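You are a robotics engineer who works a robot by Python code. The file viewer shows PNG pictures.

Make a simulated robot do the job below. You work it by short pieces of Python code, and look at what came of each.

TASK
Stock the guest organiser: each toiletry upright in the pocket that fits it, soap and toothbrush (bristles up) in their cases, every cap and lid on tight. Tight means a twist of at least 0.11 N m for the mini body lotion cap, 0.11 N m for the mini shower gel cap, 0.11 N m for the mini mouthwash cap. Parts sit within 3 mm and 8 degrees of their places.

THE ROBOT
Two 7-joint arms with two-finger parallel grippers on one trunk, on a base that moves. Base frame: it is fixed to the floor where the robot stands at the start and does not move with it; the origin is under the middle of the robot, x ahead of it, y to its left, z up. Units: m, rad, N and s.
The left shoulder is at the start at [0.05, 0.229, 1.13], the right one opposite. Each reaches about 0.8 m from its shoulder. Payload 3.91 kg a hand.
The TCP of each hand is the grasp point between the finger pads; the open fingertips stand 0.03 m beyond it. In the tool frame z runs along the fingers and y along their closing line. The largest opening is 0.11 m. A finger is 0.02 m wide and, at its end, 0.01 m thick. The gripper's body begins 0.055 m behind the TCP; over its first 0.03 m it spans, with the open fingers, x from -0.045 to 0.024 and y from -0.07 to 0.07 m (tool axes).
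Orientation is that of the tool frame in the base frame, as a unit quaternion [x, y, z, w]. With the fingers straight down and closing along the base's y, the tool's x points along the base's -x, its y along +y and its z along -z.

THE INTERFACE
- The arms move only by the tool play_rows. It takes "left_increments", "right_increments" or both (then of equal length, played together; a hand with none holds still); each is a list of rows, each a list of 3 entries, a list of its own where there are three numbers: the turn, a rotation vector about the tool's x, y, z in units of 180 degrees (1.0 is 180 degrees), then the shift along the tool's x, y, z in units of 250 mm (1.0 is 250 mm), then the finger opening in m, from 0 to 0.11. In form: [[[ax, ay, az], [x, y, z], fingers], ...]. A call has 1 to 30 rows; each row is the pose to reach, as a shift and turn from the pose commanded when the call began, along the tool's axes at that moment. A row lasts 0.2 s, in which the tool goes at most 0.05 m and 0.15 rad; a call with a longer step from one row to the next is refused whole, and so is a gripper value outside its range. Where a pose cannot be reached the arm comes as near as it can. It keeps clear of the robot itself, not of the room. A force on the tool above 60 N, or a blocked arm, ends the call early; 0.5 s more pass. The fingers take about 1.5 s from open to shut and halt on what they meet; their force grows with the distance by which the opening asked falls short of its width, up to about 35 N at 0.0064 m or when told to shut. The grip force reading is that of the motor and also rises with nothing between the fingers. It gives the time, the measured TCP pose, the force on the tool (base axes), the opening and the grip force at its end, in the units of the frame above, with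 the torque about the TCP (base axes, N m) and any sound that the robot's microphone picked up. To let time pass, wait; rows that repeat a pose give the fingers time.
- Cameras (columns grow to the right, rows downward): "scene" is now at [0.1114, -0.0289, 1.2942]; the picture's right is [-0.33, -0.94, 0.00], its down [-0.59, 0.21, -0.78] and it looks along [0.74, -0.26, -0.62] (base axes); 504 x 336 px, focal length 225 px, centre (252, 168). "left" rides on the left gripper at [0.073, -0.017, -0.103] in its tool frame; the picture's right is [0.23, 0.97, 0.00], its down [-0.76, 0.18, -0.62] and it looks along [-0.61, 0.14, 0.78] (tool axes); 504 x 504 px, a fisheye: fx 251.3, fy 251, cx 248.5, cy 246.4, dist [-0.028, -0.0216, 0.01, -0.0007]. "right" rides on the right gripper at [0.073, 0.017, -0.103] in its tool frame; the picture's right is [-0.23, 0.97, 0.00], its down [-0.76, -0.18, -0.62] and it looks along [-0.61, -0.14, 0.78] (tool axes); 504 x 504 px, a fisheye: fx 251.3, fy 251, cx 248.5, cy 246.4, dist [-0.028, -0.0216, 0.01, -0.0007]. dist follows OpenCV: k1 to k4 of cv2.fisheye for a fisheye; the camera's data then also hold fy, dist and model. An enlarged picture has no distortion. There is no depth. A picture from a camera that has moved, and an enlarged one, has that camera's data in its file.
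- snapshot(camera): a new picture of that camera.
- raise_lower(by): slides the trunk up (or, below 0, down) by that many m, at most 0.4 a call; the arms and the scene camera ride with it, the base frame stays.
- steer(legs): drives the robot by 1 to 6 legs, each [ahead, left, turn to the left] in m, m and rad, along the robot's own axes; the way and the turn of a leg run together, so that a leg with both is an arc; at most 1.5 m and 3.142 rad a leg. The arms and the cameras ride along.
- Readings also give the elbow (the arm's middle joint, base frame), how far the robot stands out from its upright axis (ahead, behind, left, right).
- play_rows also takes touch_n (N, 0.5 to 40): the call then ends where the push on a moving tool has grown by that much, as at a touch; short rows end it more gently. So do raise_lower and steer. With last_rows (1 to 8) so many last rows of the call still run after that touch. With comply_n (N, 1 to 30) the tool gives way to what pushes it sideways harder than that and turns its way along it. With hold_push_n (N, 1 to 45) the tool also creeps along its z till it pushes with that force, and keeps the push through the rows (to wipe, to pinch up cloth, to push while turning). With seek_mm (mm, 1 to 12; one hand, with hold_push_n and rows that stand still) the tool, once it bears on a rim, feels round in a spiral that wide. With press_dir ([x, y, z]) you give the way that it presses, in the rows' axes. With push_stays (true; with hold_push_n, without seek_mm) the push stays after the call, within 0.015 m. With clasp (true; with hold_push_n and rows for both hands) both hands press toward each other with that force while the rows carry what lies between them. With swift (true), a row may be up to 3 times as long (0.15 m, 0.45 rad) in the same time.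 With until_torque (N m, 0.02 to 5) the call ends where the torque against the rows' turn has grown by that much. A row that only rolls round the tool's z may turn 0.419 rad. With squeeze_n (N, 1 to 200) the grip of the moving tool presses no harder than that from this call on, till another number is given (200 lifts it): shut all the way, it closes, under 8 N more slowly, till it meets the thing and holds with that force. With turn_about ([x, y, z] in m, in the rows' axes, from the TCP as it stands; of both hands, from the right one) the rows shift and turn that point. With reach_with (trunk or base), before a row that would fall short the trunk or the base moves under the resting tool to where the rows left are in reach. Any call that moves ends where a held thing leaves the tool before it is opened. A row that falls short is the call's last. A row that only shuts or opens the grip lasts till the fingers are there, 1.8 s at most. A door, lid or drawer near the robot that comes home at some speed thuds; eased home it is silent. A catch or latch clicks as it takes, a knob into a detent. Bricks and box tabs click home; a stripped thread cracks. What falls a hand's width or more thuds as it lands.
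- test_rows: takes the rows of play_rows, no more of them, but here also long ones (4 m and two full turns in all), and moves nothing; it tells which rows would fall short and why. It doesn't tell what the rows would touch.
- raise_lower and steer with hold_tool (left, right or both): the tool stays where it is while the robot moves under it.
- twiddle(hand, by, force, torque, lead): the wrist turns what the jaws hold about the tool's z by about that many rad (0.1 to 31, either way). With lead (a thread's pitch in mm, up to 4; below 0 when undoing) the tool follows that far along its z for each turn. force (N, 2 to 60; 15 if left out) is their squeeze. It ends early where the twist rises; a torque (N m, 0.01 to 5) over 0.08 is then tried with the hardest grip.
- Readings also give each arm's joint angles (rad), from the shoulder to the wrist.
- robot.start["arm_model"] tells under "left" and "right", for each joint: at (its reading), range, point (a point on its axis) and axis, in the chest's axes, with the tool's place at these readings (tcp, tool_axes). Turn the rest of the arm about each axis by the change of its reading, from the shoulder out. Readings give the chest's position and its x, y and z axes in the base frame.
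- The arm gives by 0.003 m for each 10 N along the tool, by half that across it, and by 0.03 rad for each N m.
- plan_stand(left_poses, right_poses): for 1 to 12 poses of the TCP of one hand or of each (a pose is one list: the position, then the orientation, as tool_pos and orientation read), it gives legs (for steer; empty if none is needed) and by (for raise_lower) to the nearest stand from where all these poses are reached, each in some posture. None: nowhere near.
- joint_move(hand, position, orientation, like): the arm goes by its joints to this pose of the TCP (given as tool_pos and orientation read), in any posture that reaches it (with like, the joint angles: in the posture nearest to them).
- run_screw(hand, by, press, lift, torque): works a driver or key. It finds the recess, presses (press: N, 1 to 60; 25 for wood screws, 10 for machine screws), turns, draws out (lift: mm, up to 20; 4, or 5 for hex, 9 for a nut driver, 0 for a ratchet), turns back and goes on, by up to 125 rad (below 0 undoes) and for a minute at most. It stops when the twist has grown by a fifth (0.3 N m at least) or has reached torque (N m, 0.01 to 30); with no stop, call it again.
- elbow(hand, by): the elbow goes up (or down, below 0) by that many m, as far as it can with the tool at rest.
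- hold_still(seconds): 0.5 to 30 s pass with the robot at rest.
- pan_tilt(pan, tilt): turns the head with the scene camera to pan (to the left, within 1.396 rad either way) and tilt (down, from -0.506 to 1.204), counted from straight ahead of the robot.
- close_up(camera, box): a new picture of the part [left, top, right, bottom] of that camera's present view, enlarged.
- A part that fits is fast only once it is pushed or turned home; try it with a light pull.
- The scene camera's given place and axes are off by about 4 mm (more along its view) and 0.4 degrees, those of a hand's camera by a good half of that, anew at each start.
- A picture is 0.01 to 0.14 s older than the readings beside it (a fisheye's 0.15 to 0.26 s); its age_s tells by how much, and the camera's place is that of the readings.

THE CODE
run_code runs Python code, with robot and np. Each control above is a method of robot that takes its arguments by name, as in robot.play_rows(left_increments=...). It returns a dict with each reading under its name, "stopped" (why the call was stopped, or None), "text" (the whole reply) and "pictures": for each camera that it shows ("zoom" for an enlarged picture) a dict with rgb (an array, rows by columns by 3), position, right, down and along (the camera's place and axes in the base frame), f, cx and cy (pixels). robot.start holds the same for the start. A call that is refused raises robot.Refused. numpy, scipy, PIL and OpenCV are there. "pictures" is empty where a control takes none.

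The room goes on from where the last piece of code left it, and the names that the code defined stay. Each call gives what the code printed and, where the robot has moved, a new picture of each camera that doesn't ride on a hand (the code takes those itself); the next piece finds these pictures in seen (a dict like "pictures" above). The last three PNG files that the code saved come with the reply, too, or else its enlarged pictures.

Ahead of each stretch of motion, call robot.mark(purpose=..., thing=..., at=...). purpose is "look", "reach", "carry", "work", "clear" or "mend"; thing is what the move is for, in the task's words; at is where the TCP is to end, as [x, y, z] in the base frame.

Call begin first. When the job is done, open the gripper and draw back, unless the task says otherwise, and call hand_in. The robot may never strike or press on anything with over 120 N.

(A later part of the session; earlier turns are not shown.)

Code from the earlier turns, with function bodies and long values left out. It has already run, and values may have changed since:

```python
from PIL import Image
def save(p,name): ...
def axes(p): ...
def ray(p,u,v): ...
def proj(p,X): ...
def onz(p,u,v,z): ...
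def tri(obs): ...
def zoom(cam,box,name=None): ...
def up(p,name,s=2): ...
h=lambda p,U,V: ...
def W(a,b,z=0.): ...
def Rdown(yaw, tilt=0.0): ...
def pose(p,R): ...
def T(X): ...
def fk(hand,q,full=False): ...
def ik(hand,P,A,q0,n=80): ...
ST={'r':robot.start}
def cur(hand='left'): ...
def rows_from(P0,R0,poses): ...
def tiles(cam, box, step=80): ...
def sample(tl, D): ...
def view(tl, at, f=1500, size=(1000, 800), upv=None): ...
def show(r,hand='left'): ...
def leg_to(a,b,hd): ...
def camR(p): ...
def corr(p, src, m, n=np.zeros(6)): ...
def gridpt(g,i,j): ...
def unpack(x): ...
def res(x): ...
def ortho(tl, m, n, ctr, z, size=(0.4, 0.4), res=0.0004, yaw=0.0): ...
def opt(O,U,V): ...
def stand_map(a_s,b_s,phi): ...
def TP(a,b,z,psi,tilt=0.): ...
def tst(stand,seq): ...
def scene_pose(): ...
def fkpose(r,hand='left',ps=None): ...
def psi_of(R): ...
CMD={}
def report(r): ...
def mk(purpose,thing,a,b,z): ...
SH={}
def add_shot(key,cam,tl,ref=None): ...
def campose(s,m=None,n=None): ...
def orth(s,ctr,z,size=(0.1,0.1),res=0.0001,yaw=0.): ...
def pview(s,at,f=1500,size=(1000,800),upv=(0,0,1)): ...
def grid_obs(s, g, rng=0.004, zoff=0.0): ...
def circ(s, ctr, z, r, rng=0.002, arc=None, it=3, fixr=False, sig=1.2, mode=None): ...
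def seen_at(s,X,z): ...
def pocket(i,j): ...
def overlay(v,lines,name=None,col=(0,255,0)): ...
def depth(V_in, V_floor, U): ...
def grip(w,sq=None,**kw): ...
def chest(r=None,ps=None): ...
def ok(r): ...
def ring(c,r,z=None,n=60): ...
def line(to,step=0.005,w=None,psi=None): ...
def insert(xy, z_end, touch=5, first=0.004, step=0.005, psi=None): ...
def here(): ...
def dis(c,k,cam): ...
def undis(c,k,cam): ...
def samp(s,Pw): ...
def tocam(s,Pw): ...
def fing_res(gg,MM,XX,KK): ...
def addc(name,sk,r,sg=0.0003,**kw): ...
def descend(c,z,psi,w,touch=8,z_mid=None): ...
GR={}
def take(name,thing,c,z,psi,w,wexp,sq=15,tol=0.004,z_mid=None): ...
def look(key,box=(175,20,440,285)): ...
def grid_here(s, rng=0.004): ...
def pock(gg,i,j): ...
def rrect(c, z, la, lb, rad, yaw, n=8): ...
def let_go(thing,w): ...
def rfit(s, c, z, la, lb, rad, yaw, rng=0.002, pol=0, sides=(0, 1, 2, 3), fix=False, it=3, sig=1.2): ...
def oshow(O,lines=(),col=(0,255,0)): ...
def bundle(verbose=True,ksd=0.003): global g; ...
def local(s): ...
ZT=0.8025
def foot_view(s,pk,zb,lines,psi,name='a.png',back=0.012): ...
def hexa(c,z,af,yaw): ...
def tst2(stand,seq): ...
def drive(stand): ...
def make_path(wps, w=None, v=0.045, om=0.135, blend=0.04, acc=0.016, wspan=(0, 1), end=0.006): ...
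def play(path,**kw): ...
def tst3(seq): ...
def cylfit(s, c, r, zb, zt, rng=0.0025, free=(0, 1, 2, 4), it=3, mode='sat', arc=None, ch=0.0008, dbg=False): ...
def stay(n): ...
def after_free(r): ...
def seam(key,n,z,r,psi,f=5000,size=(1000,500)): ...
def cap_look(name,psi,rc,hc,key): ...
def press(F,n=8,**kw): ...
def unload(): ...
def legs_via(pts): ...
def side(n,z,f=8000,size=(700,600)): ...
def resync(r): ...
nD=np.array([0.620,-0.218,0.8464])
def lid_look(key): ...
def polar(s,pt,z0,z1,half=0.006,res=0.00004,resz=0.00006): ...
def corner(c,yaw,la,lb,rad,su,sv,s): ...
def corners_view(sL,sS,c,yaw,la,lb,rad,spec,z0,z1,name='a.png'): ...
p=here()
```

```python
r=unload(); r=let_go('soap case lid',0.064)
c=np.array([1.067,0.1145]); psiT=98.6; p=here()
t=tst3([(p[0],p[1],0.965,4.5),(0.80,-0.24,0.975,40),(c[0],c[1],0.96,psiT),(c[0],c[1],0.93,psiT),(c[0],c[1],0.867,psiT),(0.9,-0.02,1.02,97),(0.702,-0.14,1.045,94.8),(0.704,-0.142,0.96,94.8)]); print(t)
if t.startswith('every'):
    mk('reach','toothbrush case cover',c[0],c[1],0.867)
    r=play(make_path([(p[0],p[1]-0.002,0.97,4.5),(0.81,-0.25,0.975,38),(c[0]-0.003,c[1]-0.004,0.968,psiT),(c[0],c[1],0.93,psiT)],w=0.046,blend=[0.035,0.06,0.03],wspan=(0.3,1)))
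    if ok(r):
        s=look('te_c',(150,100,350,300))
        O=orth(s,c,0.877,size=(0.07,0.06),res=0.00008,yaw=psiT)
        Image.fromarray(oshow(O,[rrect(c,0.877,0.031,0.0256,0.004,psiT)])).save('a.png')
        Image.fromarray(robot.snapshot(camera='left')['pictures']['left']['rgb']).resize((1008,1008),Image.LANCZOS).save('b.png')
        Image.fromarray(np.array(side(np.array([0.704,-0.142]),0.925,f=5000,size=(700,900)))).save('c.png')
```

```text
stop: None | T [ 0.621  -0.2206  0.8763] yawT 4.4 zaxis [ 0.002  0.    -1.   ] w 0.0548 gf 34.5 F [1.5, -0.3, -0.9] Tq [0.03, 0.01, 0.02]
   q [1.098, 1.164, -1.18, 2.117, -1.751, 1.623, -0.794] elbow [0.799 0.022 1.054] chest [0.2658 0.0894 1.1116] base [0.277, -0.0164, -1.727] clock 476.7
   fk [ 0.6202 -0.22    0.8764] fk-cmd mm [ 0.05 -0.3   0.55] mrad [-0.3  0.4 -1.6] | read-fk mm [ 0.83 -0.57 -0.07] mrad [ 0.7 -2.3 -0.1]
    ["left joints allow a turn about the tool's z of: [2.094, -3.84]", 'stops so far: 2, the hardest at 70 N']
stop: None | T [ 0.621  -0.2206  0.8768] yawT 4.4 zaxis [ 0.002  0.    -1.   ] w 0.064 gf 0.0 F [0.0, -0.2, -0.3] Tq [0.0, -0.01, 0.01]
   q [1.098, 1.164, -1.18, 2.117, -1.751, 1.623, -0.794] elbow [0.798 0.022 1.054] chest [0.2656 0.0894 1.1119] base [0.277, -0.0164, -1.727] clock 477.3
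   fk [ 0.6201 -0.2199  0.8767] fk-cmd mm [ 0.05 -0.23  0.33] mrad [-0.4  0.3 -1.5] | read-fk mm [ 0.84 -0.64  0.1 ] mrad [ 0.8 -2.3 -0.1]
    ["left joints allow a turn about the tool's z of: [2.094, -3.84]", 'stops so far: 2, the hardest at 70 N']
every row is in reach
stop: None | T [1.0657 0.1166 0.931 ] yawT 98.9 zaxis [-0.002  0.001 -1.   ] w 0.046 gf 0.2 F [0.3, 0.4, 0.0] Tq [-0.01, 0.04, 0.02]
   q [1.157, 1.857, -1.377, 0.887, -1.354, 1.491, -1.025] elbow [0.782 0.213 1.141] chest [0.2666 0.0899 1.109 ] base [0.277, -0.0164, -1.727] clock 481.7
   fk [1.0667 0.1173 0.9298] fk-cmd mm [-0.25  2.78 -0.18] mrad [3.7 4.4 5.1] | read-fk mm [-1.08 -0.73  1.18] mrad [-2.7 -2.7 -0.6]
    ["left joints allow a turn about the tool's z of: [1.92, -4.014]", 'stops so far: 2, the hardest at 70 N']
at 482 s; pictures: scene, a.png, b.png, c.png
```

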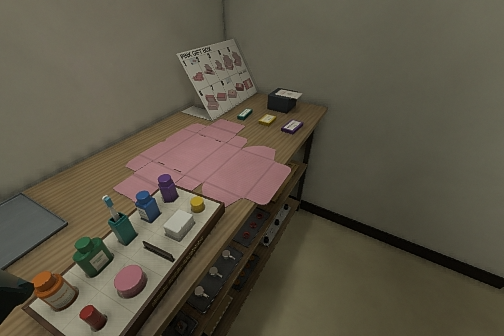

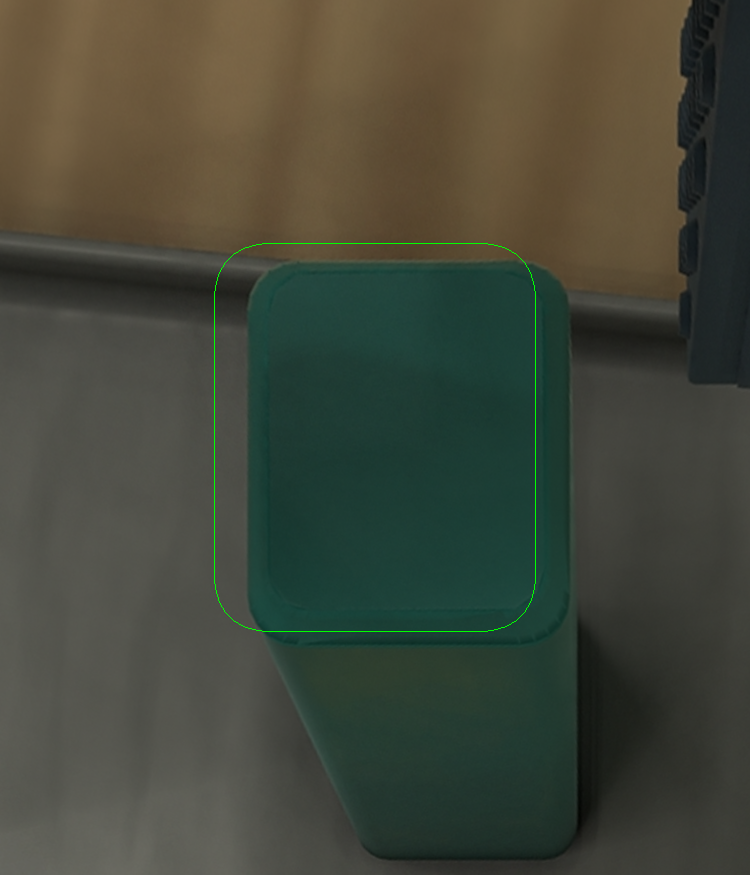

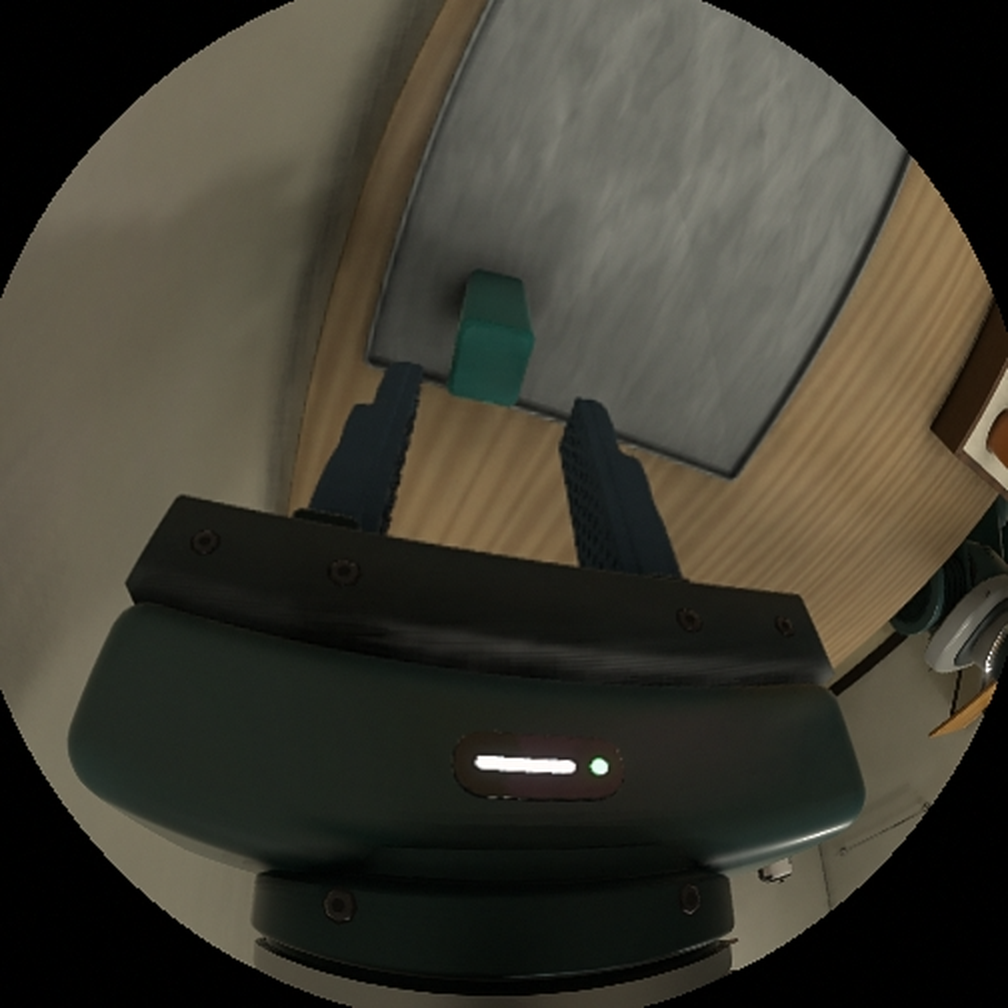

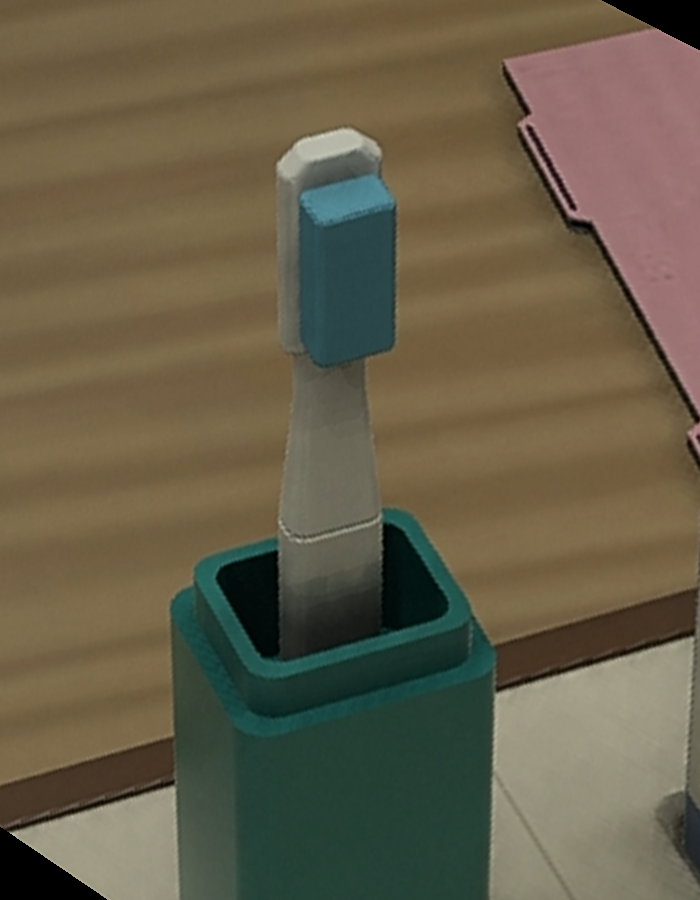

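```python
s=SH['te_c']; o=T(campose(s)[0]); u=np.array([np.cos(np.radians(psiT)),np.sin(np.radians(psiT))]); v_=np.array([-u[1],u[0]])
ca=(o[:2]-c)@u; near_b=ca+(-(858-437.5)*0.00008-ca)*(o[2]-ZT)/(o[2]-0.877)
print('cam',o,'near bottom edge along psi',near_b,'near top edge',-(643-437.5)*0.00008,'far top',(437.5-262)*0.00008)
c1=c-u*0.0012-v_*0.0028
ft=rfit(s,c1,0.877,0.0305,0.0258,0.004,psiT,rng=0.001,pol=0); print(ft)
ft0=rfit(SH['tray_g'],c1,0.877,0.0305,0.0258,0.004,psiT,rng=0.003,pol=0,sides=(0,3)); print(ft0)
```

```text
cam [1.0952 0.0463 1.0362] near bottom edge along psi -0.015878272439061154 near top edge -0.01644 far top 0.01404
(array([1.0699, 0.1136, 0.877 ]), 98.57051655583712, array([0.0306, 0.0258]), 0.05, 0.99)
(array([1.0679, 0.1106, 0.877 ]), 99.06186041681845, array([0.0305, 0.0258]), 0.051, 0.95)
at 482 s; pictures: none, as the robot has not moved
```

```python
cT=np.array([1.0700,0.1127])
okg=take('c_teal','toothbrush case cover',cT,0.866,98.4,0.046,0.024,sq=32,z_mid=0.915); print(okg,GR['c_teal'])
s=look('te_g',(140,90,360,330)); P,R=s['ref']; Pt=T(P); ps_=psi_of(R)
v=pview(s,np.r_[Pt[:2]-0.015*u,0.84],f=1500,size=(900,1000))
Image.fromarray(np.array(overlay(v,[rrect(Pt,zz,0.0306,0.0258,0.004,ps_) for zz in (ZT,0.8765)]))).save('a.png')
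corners_view(s,None,Pt,ps_,0.0306,0.0258,0.004,[('L',-1,1),('L',-1,-1)],0.795,0.88,name='b.png')
```

```text
stop: None | T [1.0689 0.1132 0.8675] yawT 98.4 zaxis [-0.001  0.003 -1.   ] w 0.046 gf 0.0 F [-0.1, 0.7, -0.9] Tq [0.02, -0.01, 0.02]
   q [1.159, 1.792, -1.616, 0.843, -1.197, 1.307, -1.068] elbow [0.793 0.198 1.129] chest [0.2667 0.0899 1.109 ] base [0.277, -0.0164, -1.727] clock 484.7
   fk [1.0697 0.1132 0.8663] fk-cmd mm [-0.35  0.49  0.34] mrad [ 1.9  2.9 -0.5] | read-fk mm [-0.75  0.    1.16] mrad [ 0.8 -2.1  0.1]
    ["left joints allow a turn about the tool's z of: [1.92, -4.014]", 'stops so far: 2, the hardest at 70 N']
stop: None | T [1.0689 0.1133 0.8675] yawT 98.4 zaxis [-0.001  0.003 -1.   ] w 0.0253 gf 34.5 F [0.6, 0.0, -0.8] Tq [-0.01, 0.0, 0.03]
   q [1.159, 1.792, -1.616, 0.843, -1.197, 1.307, -1.068] elbow [0.793 0.198 1.129] chest [0.2666 0.0899 1.109 ] base [0.277, -0.0164, -1.727] clock 485.4
   fk [1.0695 0.1133 0.8664] fk-cmd mm [-0.46  0.57  0.37] mrad [ 1.9  2.8 -0.5] | read-fk mm [-0.67  0.02  1.13] mrad [ 0.8 -2.1  0.1]
    ["left joints allow a turn about the tool's z of: [1.92, -4.014]", 'stops so far: 2, the hardest at 70 N']
True {'P': array([ 1.0381, -0.2812,  0.8664]), 'R': Rotation.from_matrix(array([[-0.222 , -0.975 , -0.0019],
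                            [-0.975 ,  0.222 ,  0.0028],
                            [-0.0023,  0.0025, -1.    ]])), 'c': array([1.07  , 0.1127]), 'w': 0.0253, 'z': np.float64(0.8663724294924444)}
L -1 1 right = [0.83 0.56]
L -1 -1 right = [0.98 0.21]
at 485 s; pictures: scene, a.png, b.png
```

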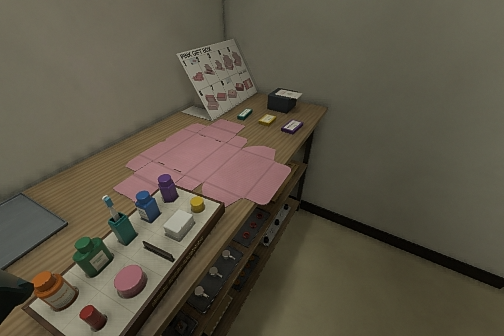

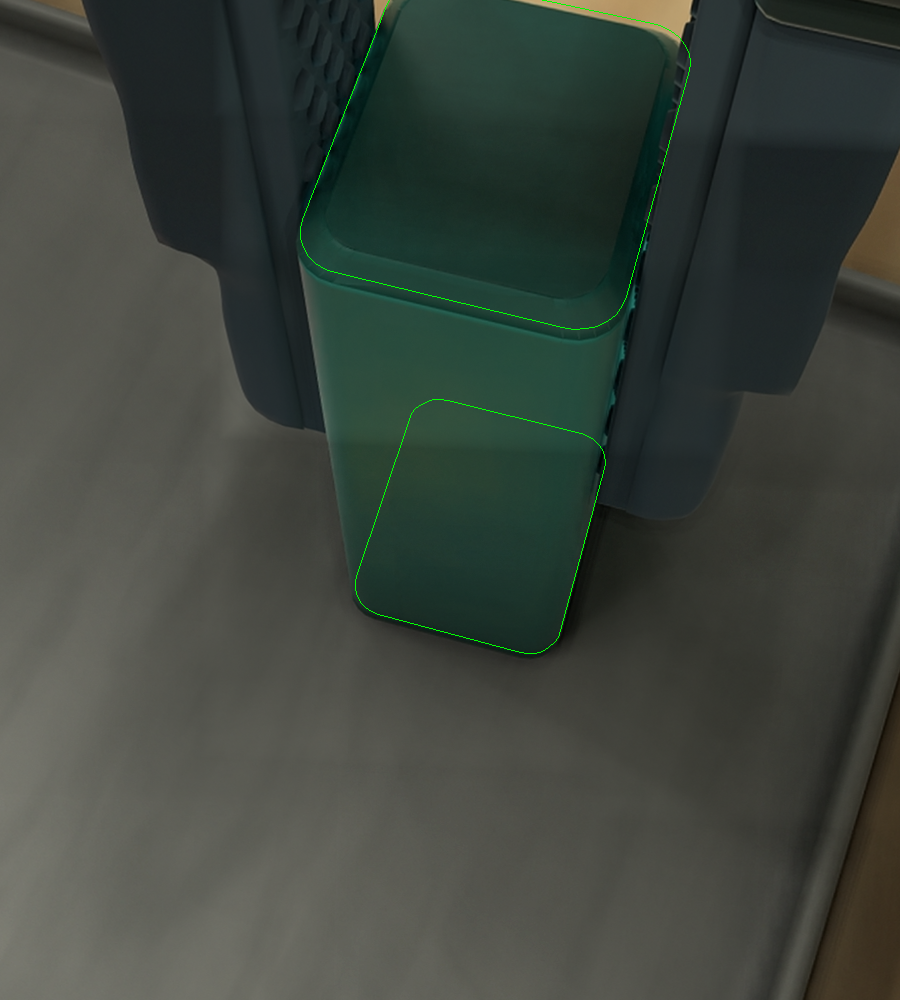

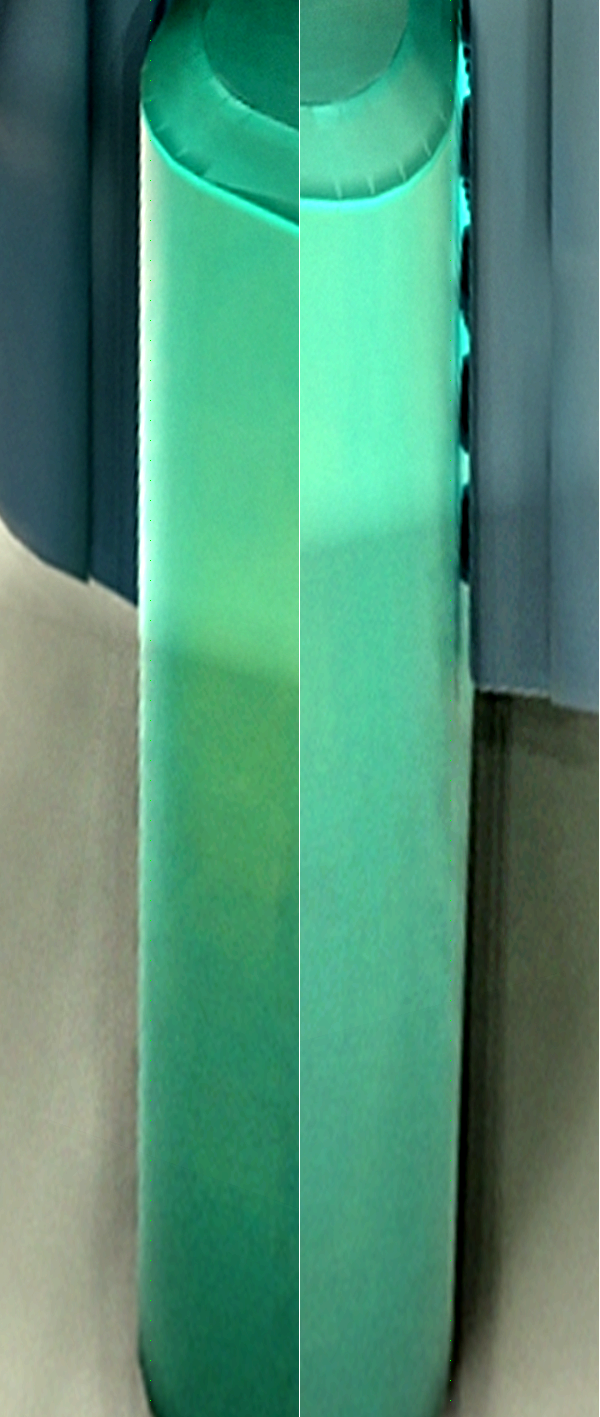

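```python
nT=np.array([0.704,-0.142,0.904]); dz=GR['c_teal']['z']-ZT; tg=np.array([0.7015,-0.1405]); p=here()
mk('carry','toothbrush case cover',nT[0],nT[1],0.897+dz)
r=play(make_path([(p[0]-0.003,p[1],0.94,98.4),(0.84,-0.05,1.058,96),(tg[0],tg[1],1.062,94.8),(tg[0],tg[1],0.976+dz,94.8)],blend=[0.05,0.06,0.015]))
def cov_look(key,zc=None):
    s=look(key,(170,60,330,300)); P,R=s['ref']; Pt=T(P); zb=Pt[2]-dz; ps_=psi_of(R)
    L_=[rrect(Pt,zb,0.0306,0.0258,0.004,ps_),rrect(nT,0.897,0.0306,0.0258,0.004,94.8)]
    v=pview(s,np.r_[nT[:2]-0.012*u,zb-0.012],f=3000,size=(750,900)); A_=np.array(overlay(v,L_))
    ps=scene_pose(); at=np.r_[nT[:2],(zb+0.897)/2 if zc is None else zc]; uv=proj(ps,W(*at)); sS=add_shot(key+'s','S',tiles('scene',[uv[0]-42,uv[1]-50,uv[0]+42,uv[1]+40]))
    B_=np.array(pview(sS,at,f=5000,size=(600,900))['rgb'])
    Image.fromarray(np.hstack([A_,B_])).save('a.png'); print('tool',Pt,ps_,'cover bottom',zb); return s,sS,zb
if ok(r): s,sS,zb=cov_look('te_h')
```

```text
stop: None | T [ 0.702  -0.141   1.0398] yawT 94.8 zaxis [ 0.001  0.002 -1.   ] w 0.0253 gf 35.5 F [0.5, 0.2, 0.0] Tq [0.01, -0.03, 0.0]
   q [0.166, 1.904, 0.077, 2.14, -1.159, 1.597, 0.431] elbow [0.786 0.147 1.215] chest [0.2667 0.0898 1.1093] base [0.277, -0.0164, -1.727] clock 488.8
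   fk [ 0.7017 -0.1402  1.0405] fk-cmd mm [0.23 0.26 0.6 ] mrad [1.6 0.9 0.1] | read-fk mm [ 0.26 -0.75 -0.67] mrad [ 0.1 -1.9 -0.4]
    ["left joints allow a turn about the tool's z of: [3.491, -2.967]", 'stops so far: 2, the hardest at 70 N']
tool [ 0.7017 -0.1402  1.0405] 94.80403198623274 cover bottom 0.9765966711903384
at 489 s; pictures: scene, a.png
```

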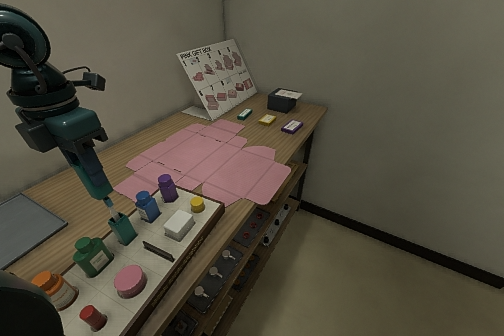

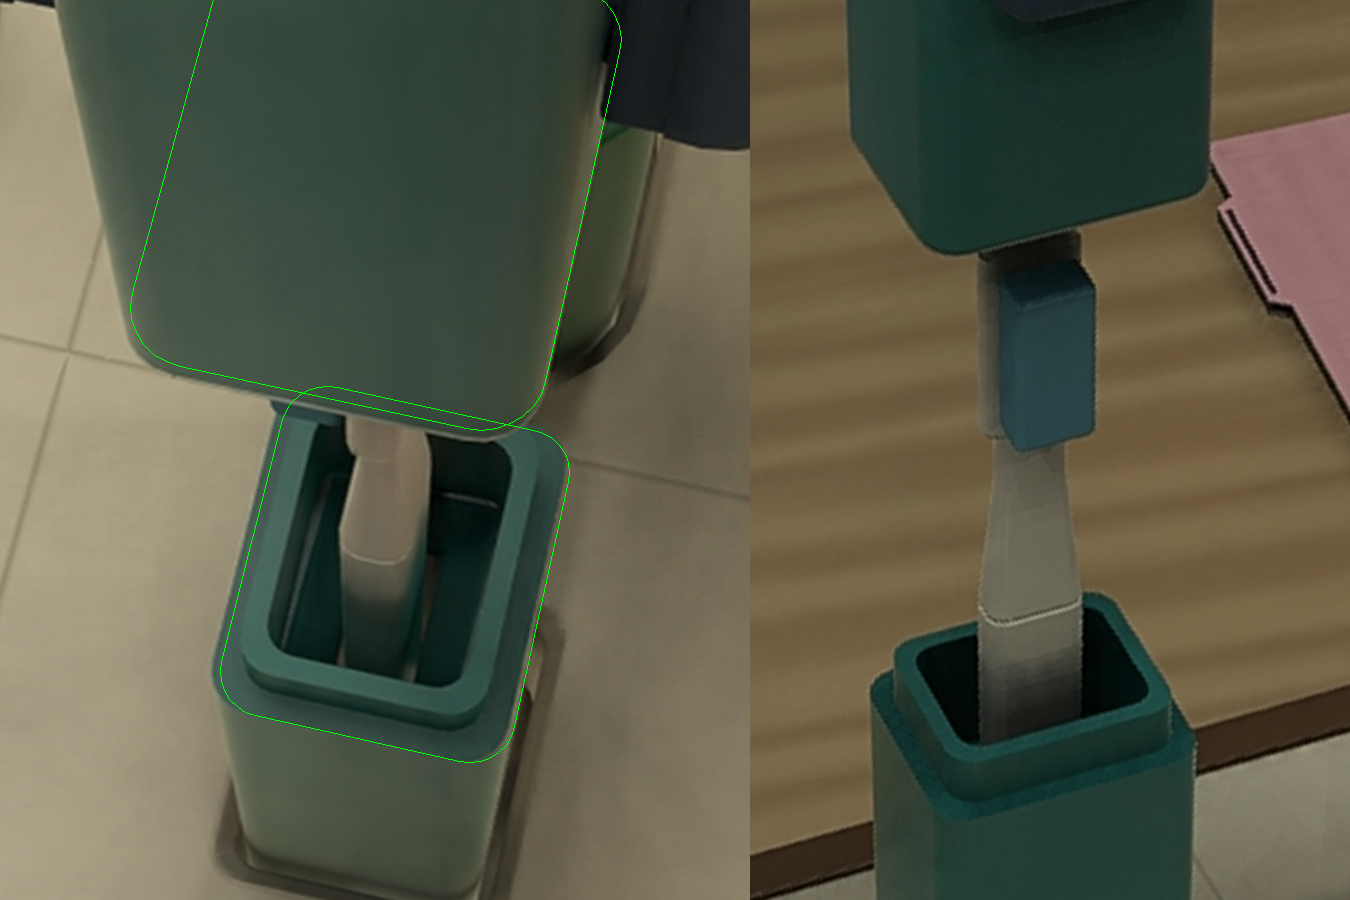

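```python
p=here()
r=play(make_path([(p[0],p[1],0.948+dz,94.8),(0.7037,-0.1415,0.925+dz,94.8),(0.7037,-0.1415,0.9095+dz,94.8)],blend=0.008,v=0.012,acc=0.006,end=0.003),touch_n=3)
s,sS,zb=cov_look('te_i',0.905)
corners_view(s,sS,nT,94.8,0.0306,0.0258,0.004,[('L',-1,1),('L',-1,-1),('S',1,-1),('S',-1,1)],0.875,0.935,name='b.png')
```

```text
stop: None | T [ 0.7027 -0.1405  0.9739] yawT 94.8 zaxis [ 0.001  0.002 -1.   ] w 0.0253 gf 35.3 F [-0.2, -0.6, -0.5] Tq [0.01, 0.03, 0.02]
   q [0.155, 1.813, -0.091, 2.204, -1.337, 1.487, 0.464] elbow [0.797 0.146 1.187] chest [0.2667 0.0899 1.1093] base [0.277, -0.0164, -1.727] clock 491.9
   fk [ 0.7035 -0.1407  0.9736] fk-cmd mm [-0.21  0.81  0.22] mrad [ 3.2 -0.6 -0.6] | read-fk mm [-0.83  0.18  0.31] mrad [-1.5 -0.5  0.2]
    ["left joints allow a turn about the tool's z of: [3.491, -2.967]", 'stops so far: 2, the hardest at 70 N']
tool [ 0.7035 -0.1407  0.9736] 94.76490385008469 cover bottom 0.9097225654210983
L -1 1 right = [0.86 0.51]
L -1 -1 right = [0.99 0.14]
S 1 -1 right = [-0.26 -0.96]
S -1 1 right = [-0.35 -0.94]
at 492 s; pictures: scene, a.png, b.png
```

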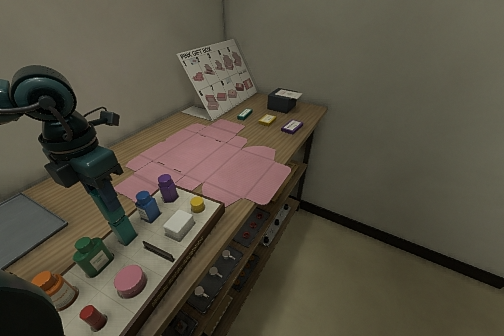

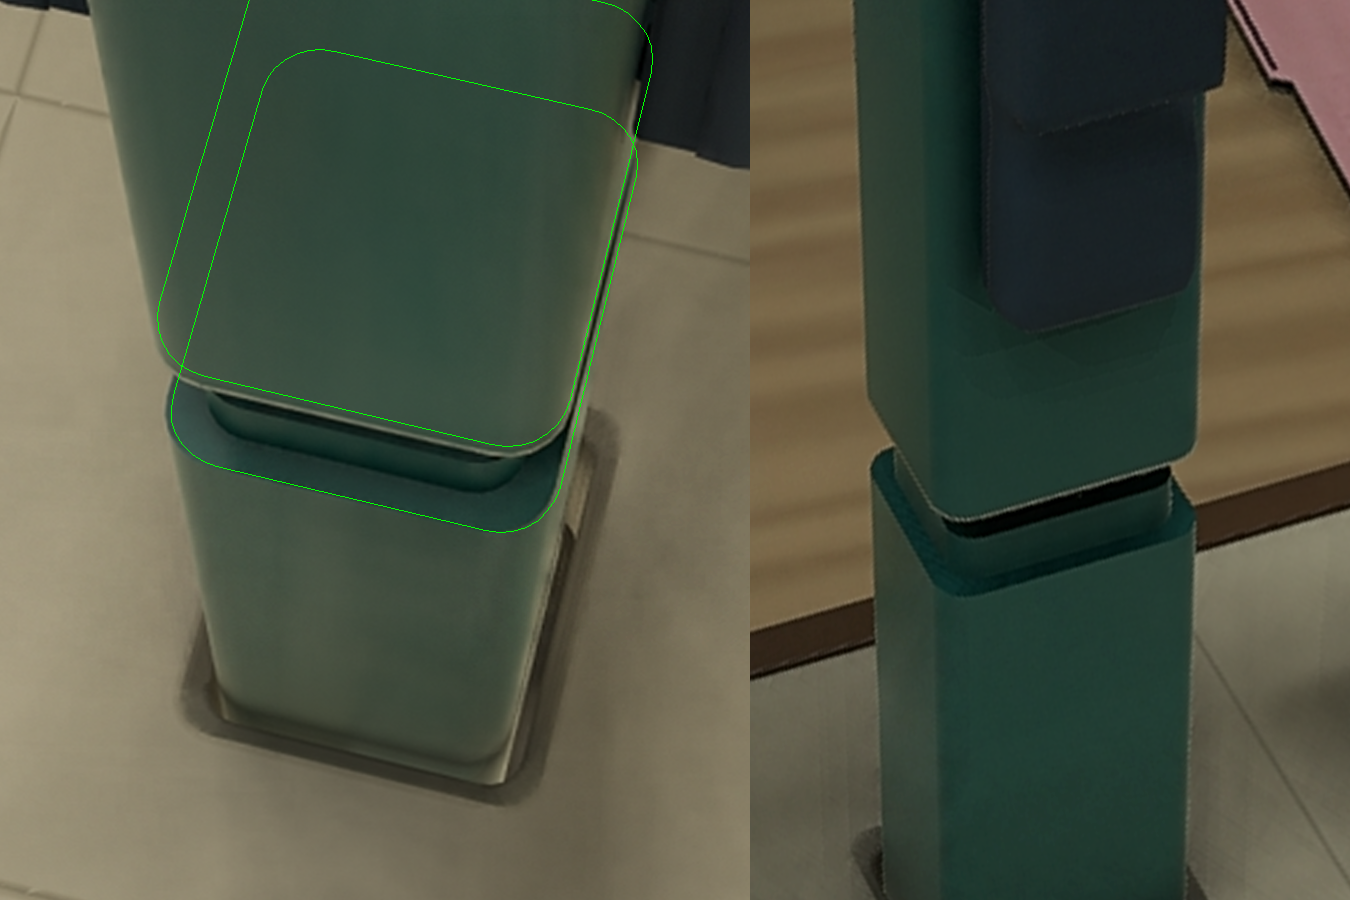

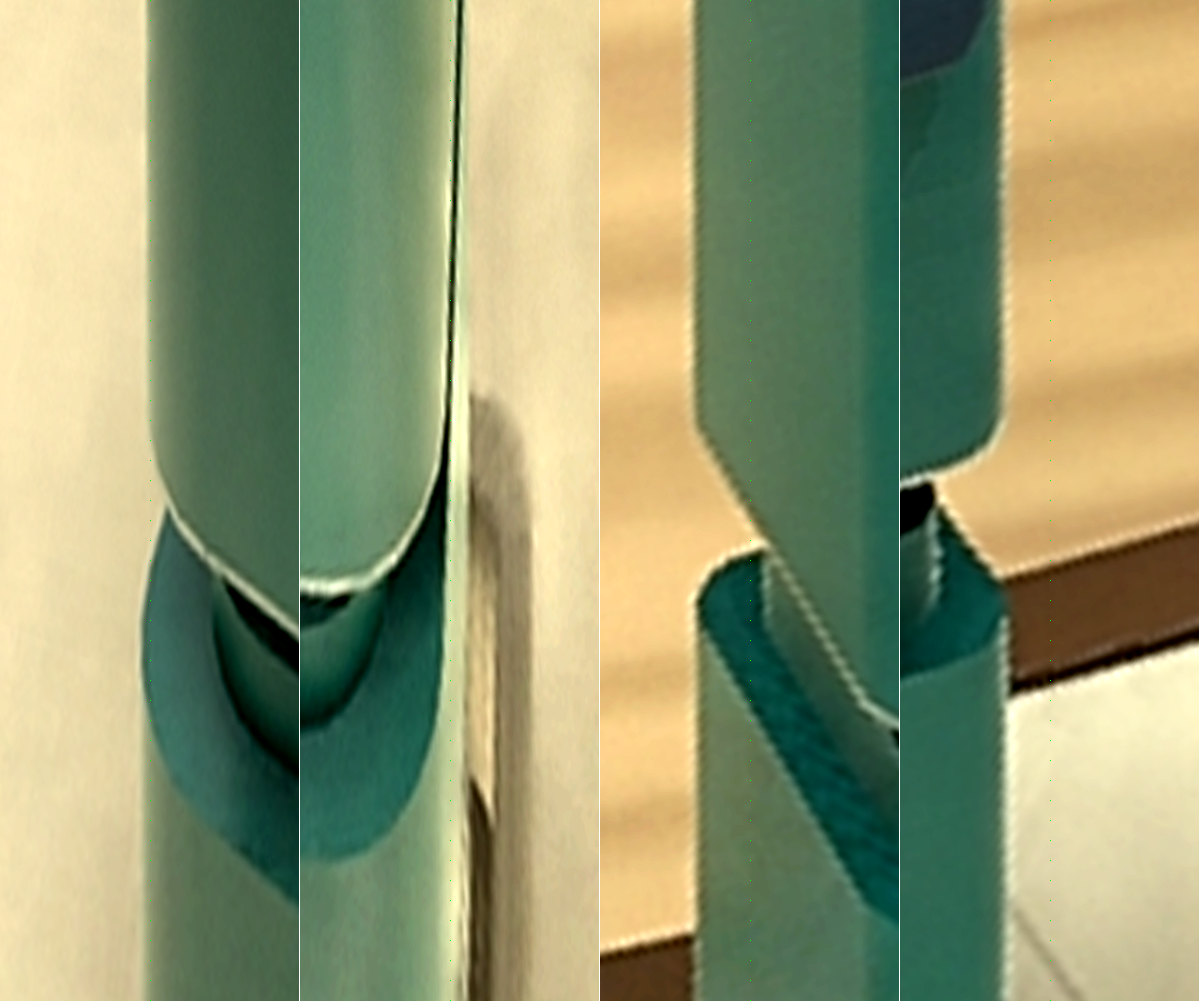

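```python
p=here()
r=insert((p[0],p[1]),0.958,touch=5,first=0.003,step=0.004)
s,sS,zb=cov_look('te_j',0.90)
```

```text
stop: stopped in row 5 (left hand): the force on the tool changed by as much as was asked; the commanded pose now lies on the row's line, as far along as the tool got | T [ 0.7037 -0.1411  0.9643] yawT 94.8 zaxis [ 0.001  0.002 -1.   ] w 0.0253 gf 35.5 F [-1.4, 0.7, 1.2] Tq [0.07, 0.01, 0.01]
   q [0.141, 1.801, -0.105, 2.208, -1.363, 1.47, 0.469] elbow [0.8   0.142 1.18 ] chest [0.2666 0.09   1.1092] base [0.277, -0.0164, -1.727] clock 493.5
   fk [ 0.7034 -0.1411  0.9641] fk-cmd mm [-0.25  0.4   6.07] mrad [ 2.9 -0.5 -0.5] | read-fk mm [0.29 0.04 0.23] mrad [-1.2 -0.6  0.1]
    ["left joints allow a turn about the tool's z of: [3.491, -2.967]", 'stops so far: 2, the hardest at 70 N', "stopped in row 5 (left hand): the force on the tool changed by as much as was asked; the commanded pose now lies on the row's line, as far along as the tool got"]
tool [ 0.7034 -0.1411  0.9641] 94.77286467544955 cover bottom 0.9002007805266963
at 493 s; pictures: scene, a.png
```

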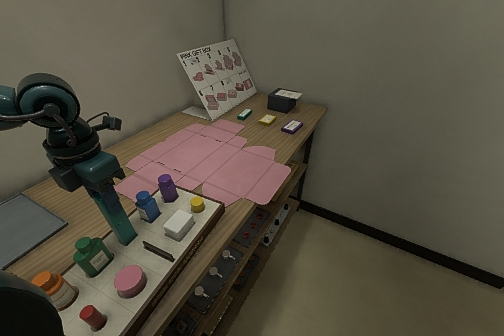

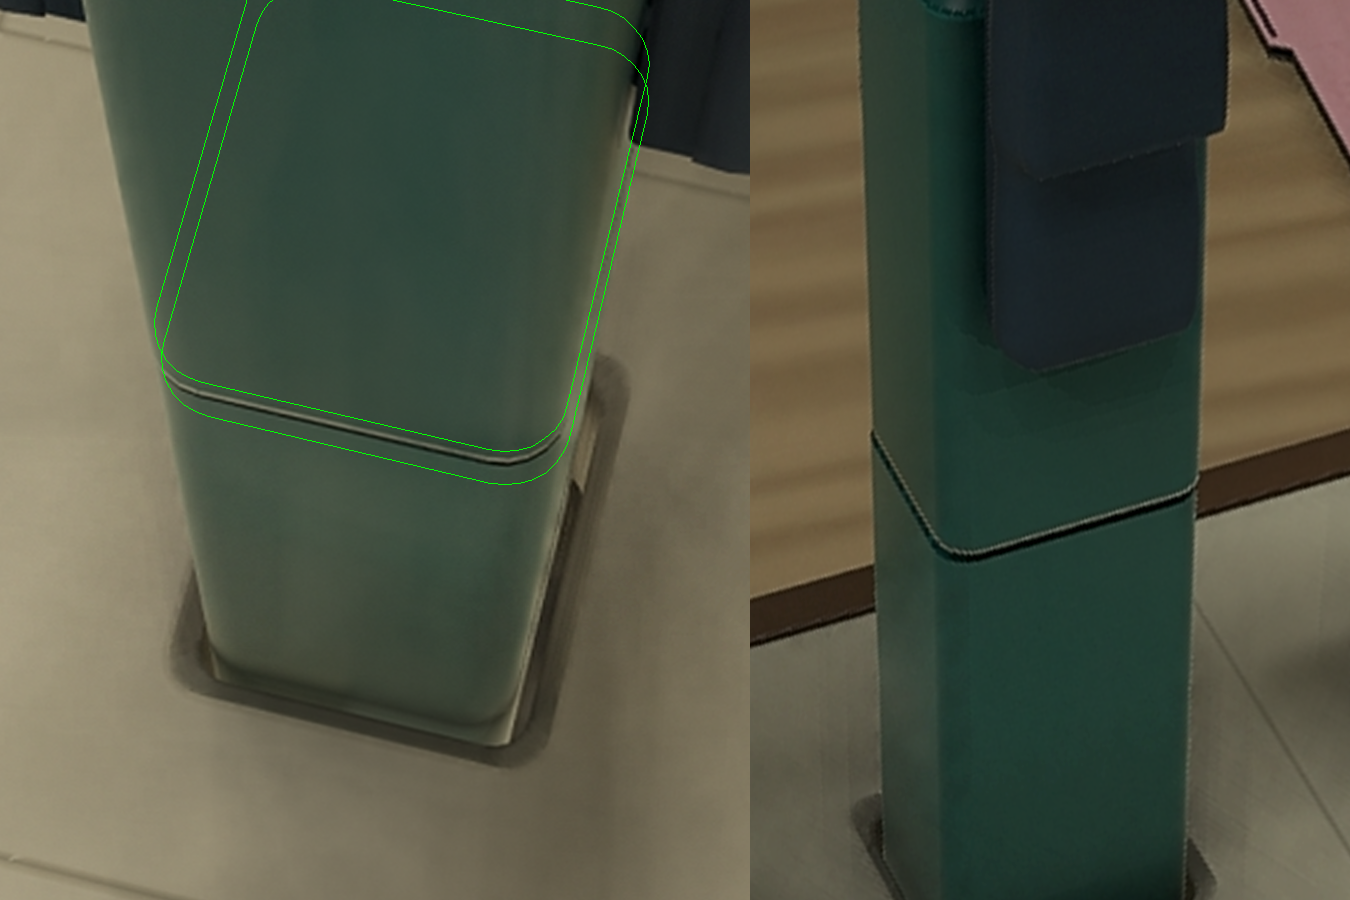

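```python
CMD['P'][2]=ST['fk'][0][2]; p=here(); mk('work','toothbrush case cover',p[0],p[1],p[2]-0.0015)
r=press(22)
s,sS,zb=cov_look('te_k',0.90)
```

```text
stop: None | T [ 0.7023 -0.1413  0.962 ] yawT 94.8 zaxis [ 0.006 -0.001 -1.   ] w 0.0253 gf 35.4 F [0.2, 1.7, 23.2] Tq [0.23, -0.03, 0.01]
   q [0.14, 1.798, -0.11, 2.21, -1.374, 1.464, 0.471] elbow [0.797 0.144 1.183] chest [0.2645 0.0899 1.1099] base [0.277, -0.0164, -1.727] clock 495.3
   fk [ 0.7029 -0.1412  0.9629] fk-cmd mm [-0.83  0.28 -1.19] mrad [-2.1 -5.5 -0.9] | read-fk mm [-0.55 -0.07 -0.89] mrad [ 0.6 -0.6  0.5]
    ["left joints allow a turn about the tool's z of: [3.491, -2.967]", 'heard: snap', 'stops so far: 2, the hardest at 70 N']
   mean force [0.12, 1.38, 18.32]
tool [ 0.7029 -0.1412  0.9629] 94.75073938782316 cover bottom 0.8990131825982384
at 495 s; pictures: scene, a.png
```

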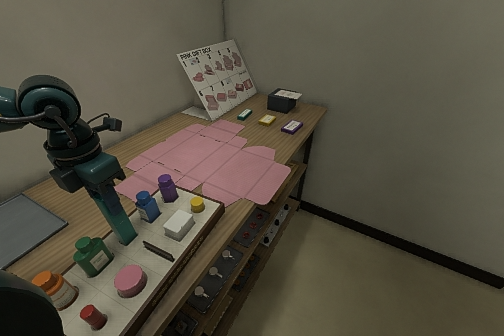

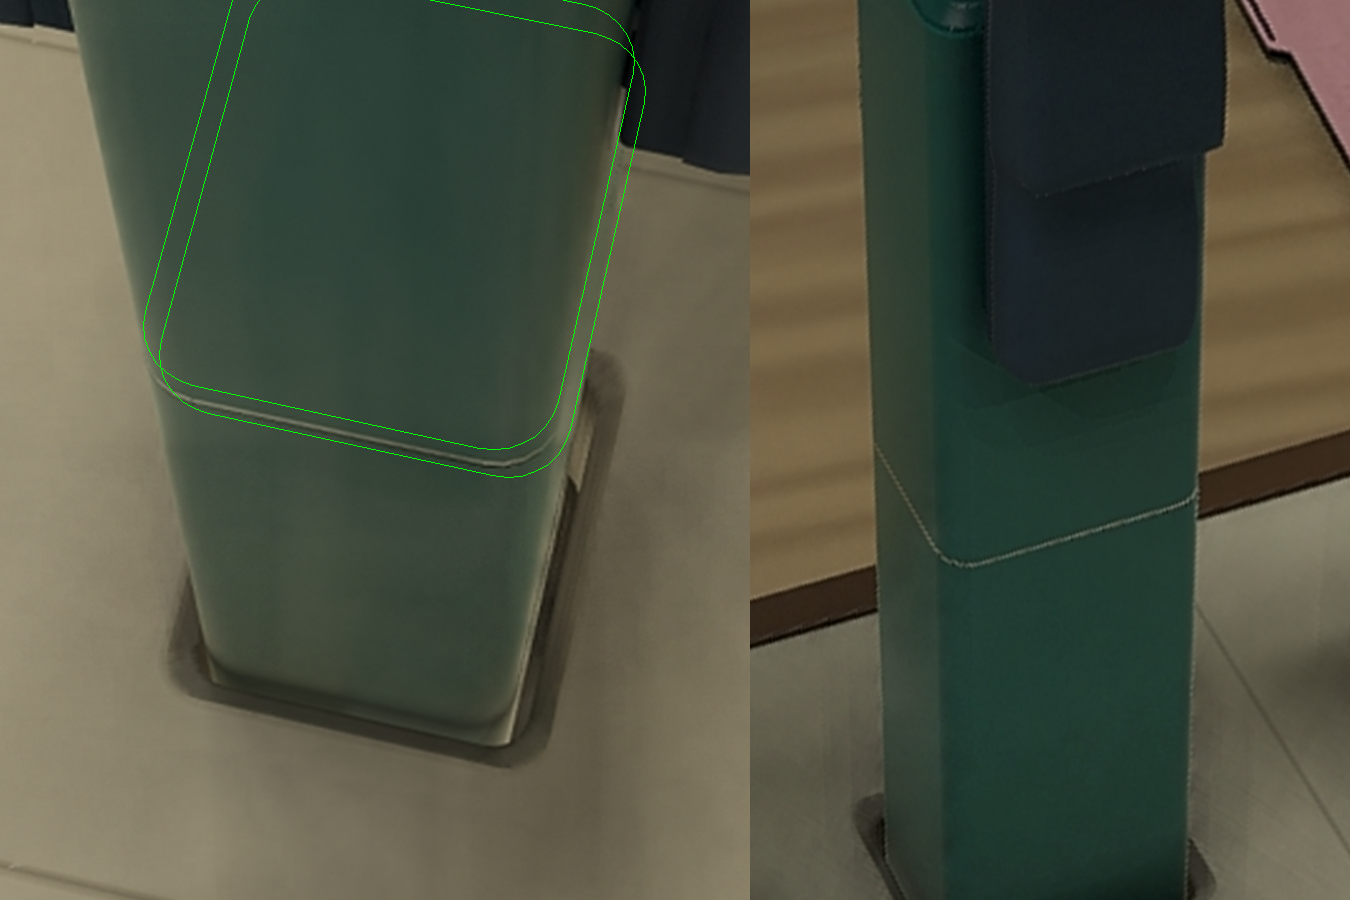

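```python
r=unload(); r=let_go('toothbrush case cover',0.05); p=here()
t=tst3([(p[0],p[1],1.045,94.8),(0.75,-0.04,1.075,94.8),(0.80,0.07,1.08,94.8)]); print(t)
if t.startswith('every'):
    mk('clear','guest organiser',0.80,0.07,1.08)
    r=play(make_path([(p[0],p[1],1.06,94.8),(0.80,0.07,1.08,94.8)],w=0.11,blend=0.035,wspan=(0.3,1)))
ps=scene_pose(); 
sF=add_shot('finS','S',tiles('scene',[15,165,235,336]))
v=pview(sF,np.array([0.66,-0.135,0.86]),f=1700,size=(1500,1000)); Image.fromarray(np.array(v['rgb'])).save('a.png')
Image.fromarray(robot.snapshot(camera='left')['pictures']['left']['rgb']).resize((1008,1008),Image.LANCZOS).save('b.png')
```

```text
stop: None | T [ 0.7024 -0.1413  0.9634] yawT 94.8 zaxis [-0.002  0.004 -1.   ] w 0.0253 gf 34.7 F [0.0, -0.8, -0.7] Tq [-0.01, 0.03, 0.01]
   q [0.145, 1.801, -0.108, 2.21, -1.363, 1.47, 0.469] elbow [0.799 0.143 1.183] chest [0.2666 0.0895 1.1095] base [0.277, -0.0164, -1.727] clock 496.4
   fk [ 0.7032 -0.141   0.964 ] fk-cmd mm [-0.53  0.54  0.85] mrad [ 2.4 -0.4 -1.8] | read-fk mm [-0.75 -0.3  -0.63] mrad [1.4 2.8 1.4]
    ["left joints allow a turn about the tool's z of: [3.491, -2.967]", 'stops so far: 2, the hardest at 70 N']
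stop: None | T [ 0.7025 -0.1413  0.9637] yawT 94.8 zaxis [-0.002  0.001 -1.   ] w 0.0502 gf 0.1 F [-0.5, 0.2, -0.2] Tq [-0.01, -0.02, 0.0]
   q [0.145, 1.801, -0.108, 2.21, -1.363, 1.47, 0.469] elbow [0.799 0.143 1.183] chest [0.2666 0.0895 1.1096] base [0.277, -0.0164, -1.727] clock 497.1
   fk [ 0.7032 -0.1409  0.9643] fk-cmd mm [-0.55  0.65  0.22] mrad [ 2.4 -0.5 -1.7] | read-fk mm [-0.7  -0.49 -0.55] mrad [-1.3  2.2  1.3]
    ["left joints allow a turn about the tool's z of: [3.491, -2.967]", 'stops so far: 2, the hardest at 70 N']
every row is in reach
stop: None | T [0.7986 0.0711 1.0808] yawT 94.8 zaxis [-0.001 -0.002 -1.   ] w 0.1097 gf 0.0 F [-0.4, -0.3, -0.2] Tq [0.03, -0.04, -0.01]
   q [1.134, 2.463, -0.902, 2.093, -1.086, 1.714, -0.349] elbow [0.661 0.33  1.22 ] chest [0.2667 0.0895 1.1091] base [0.277, -0.0164, -1.727] clock 499.5
   fk [0.7992 0.0713 1.0807] fk-cmd mm [-0.78  1.28  0.69] mrad [ 1.  -0.1 -0.2] | read-fk mm [-0.59 -0.17  0.11] mrad [-2.7  1.1  1. ]
    ["left joints allow a turn about the tool's z of: [2.793, -3.316]", 'stops so far: 2, the hardest at 70 N']
at 499 s; pictures: scene, a.png, b.png
```

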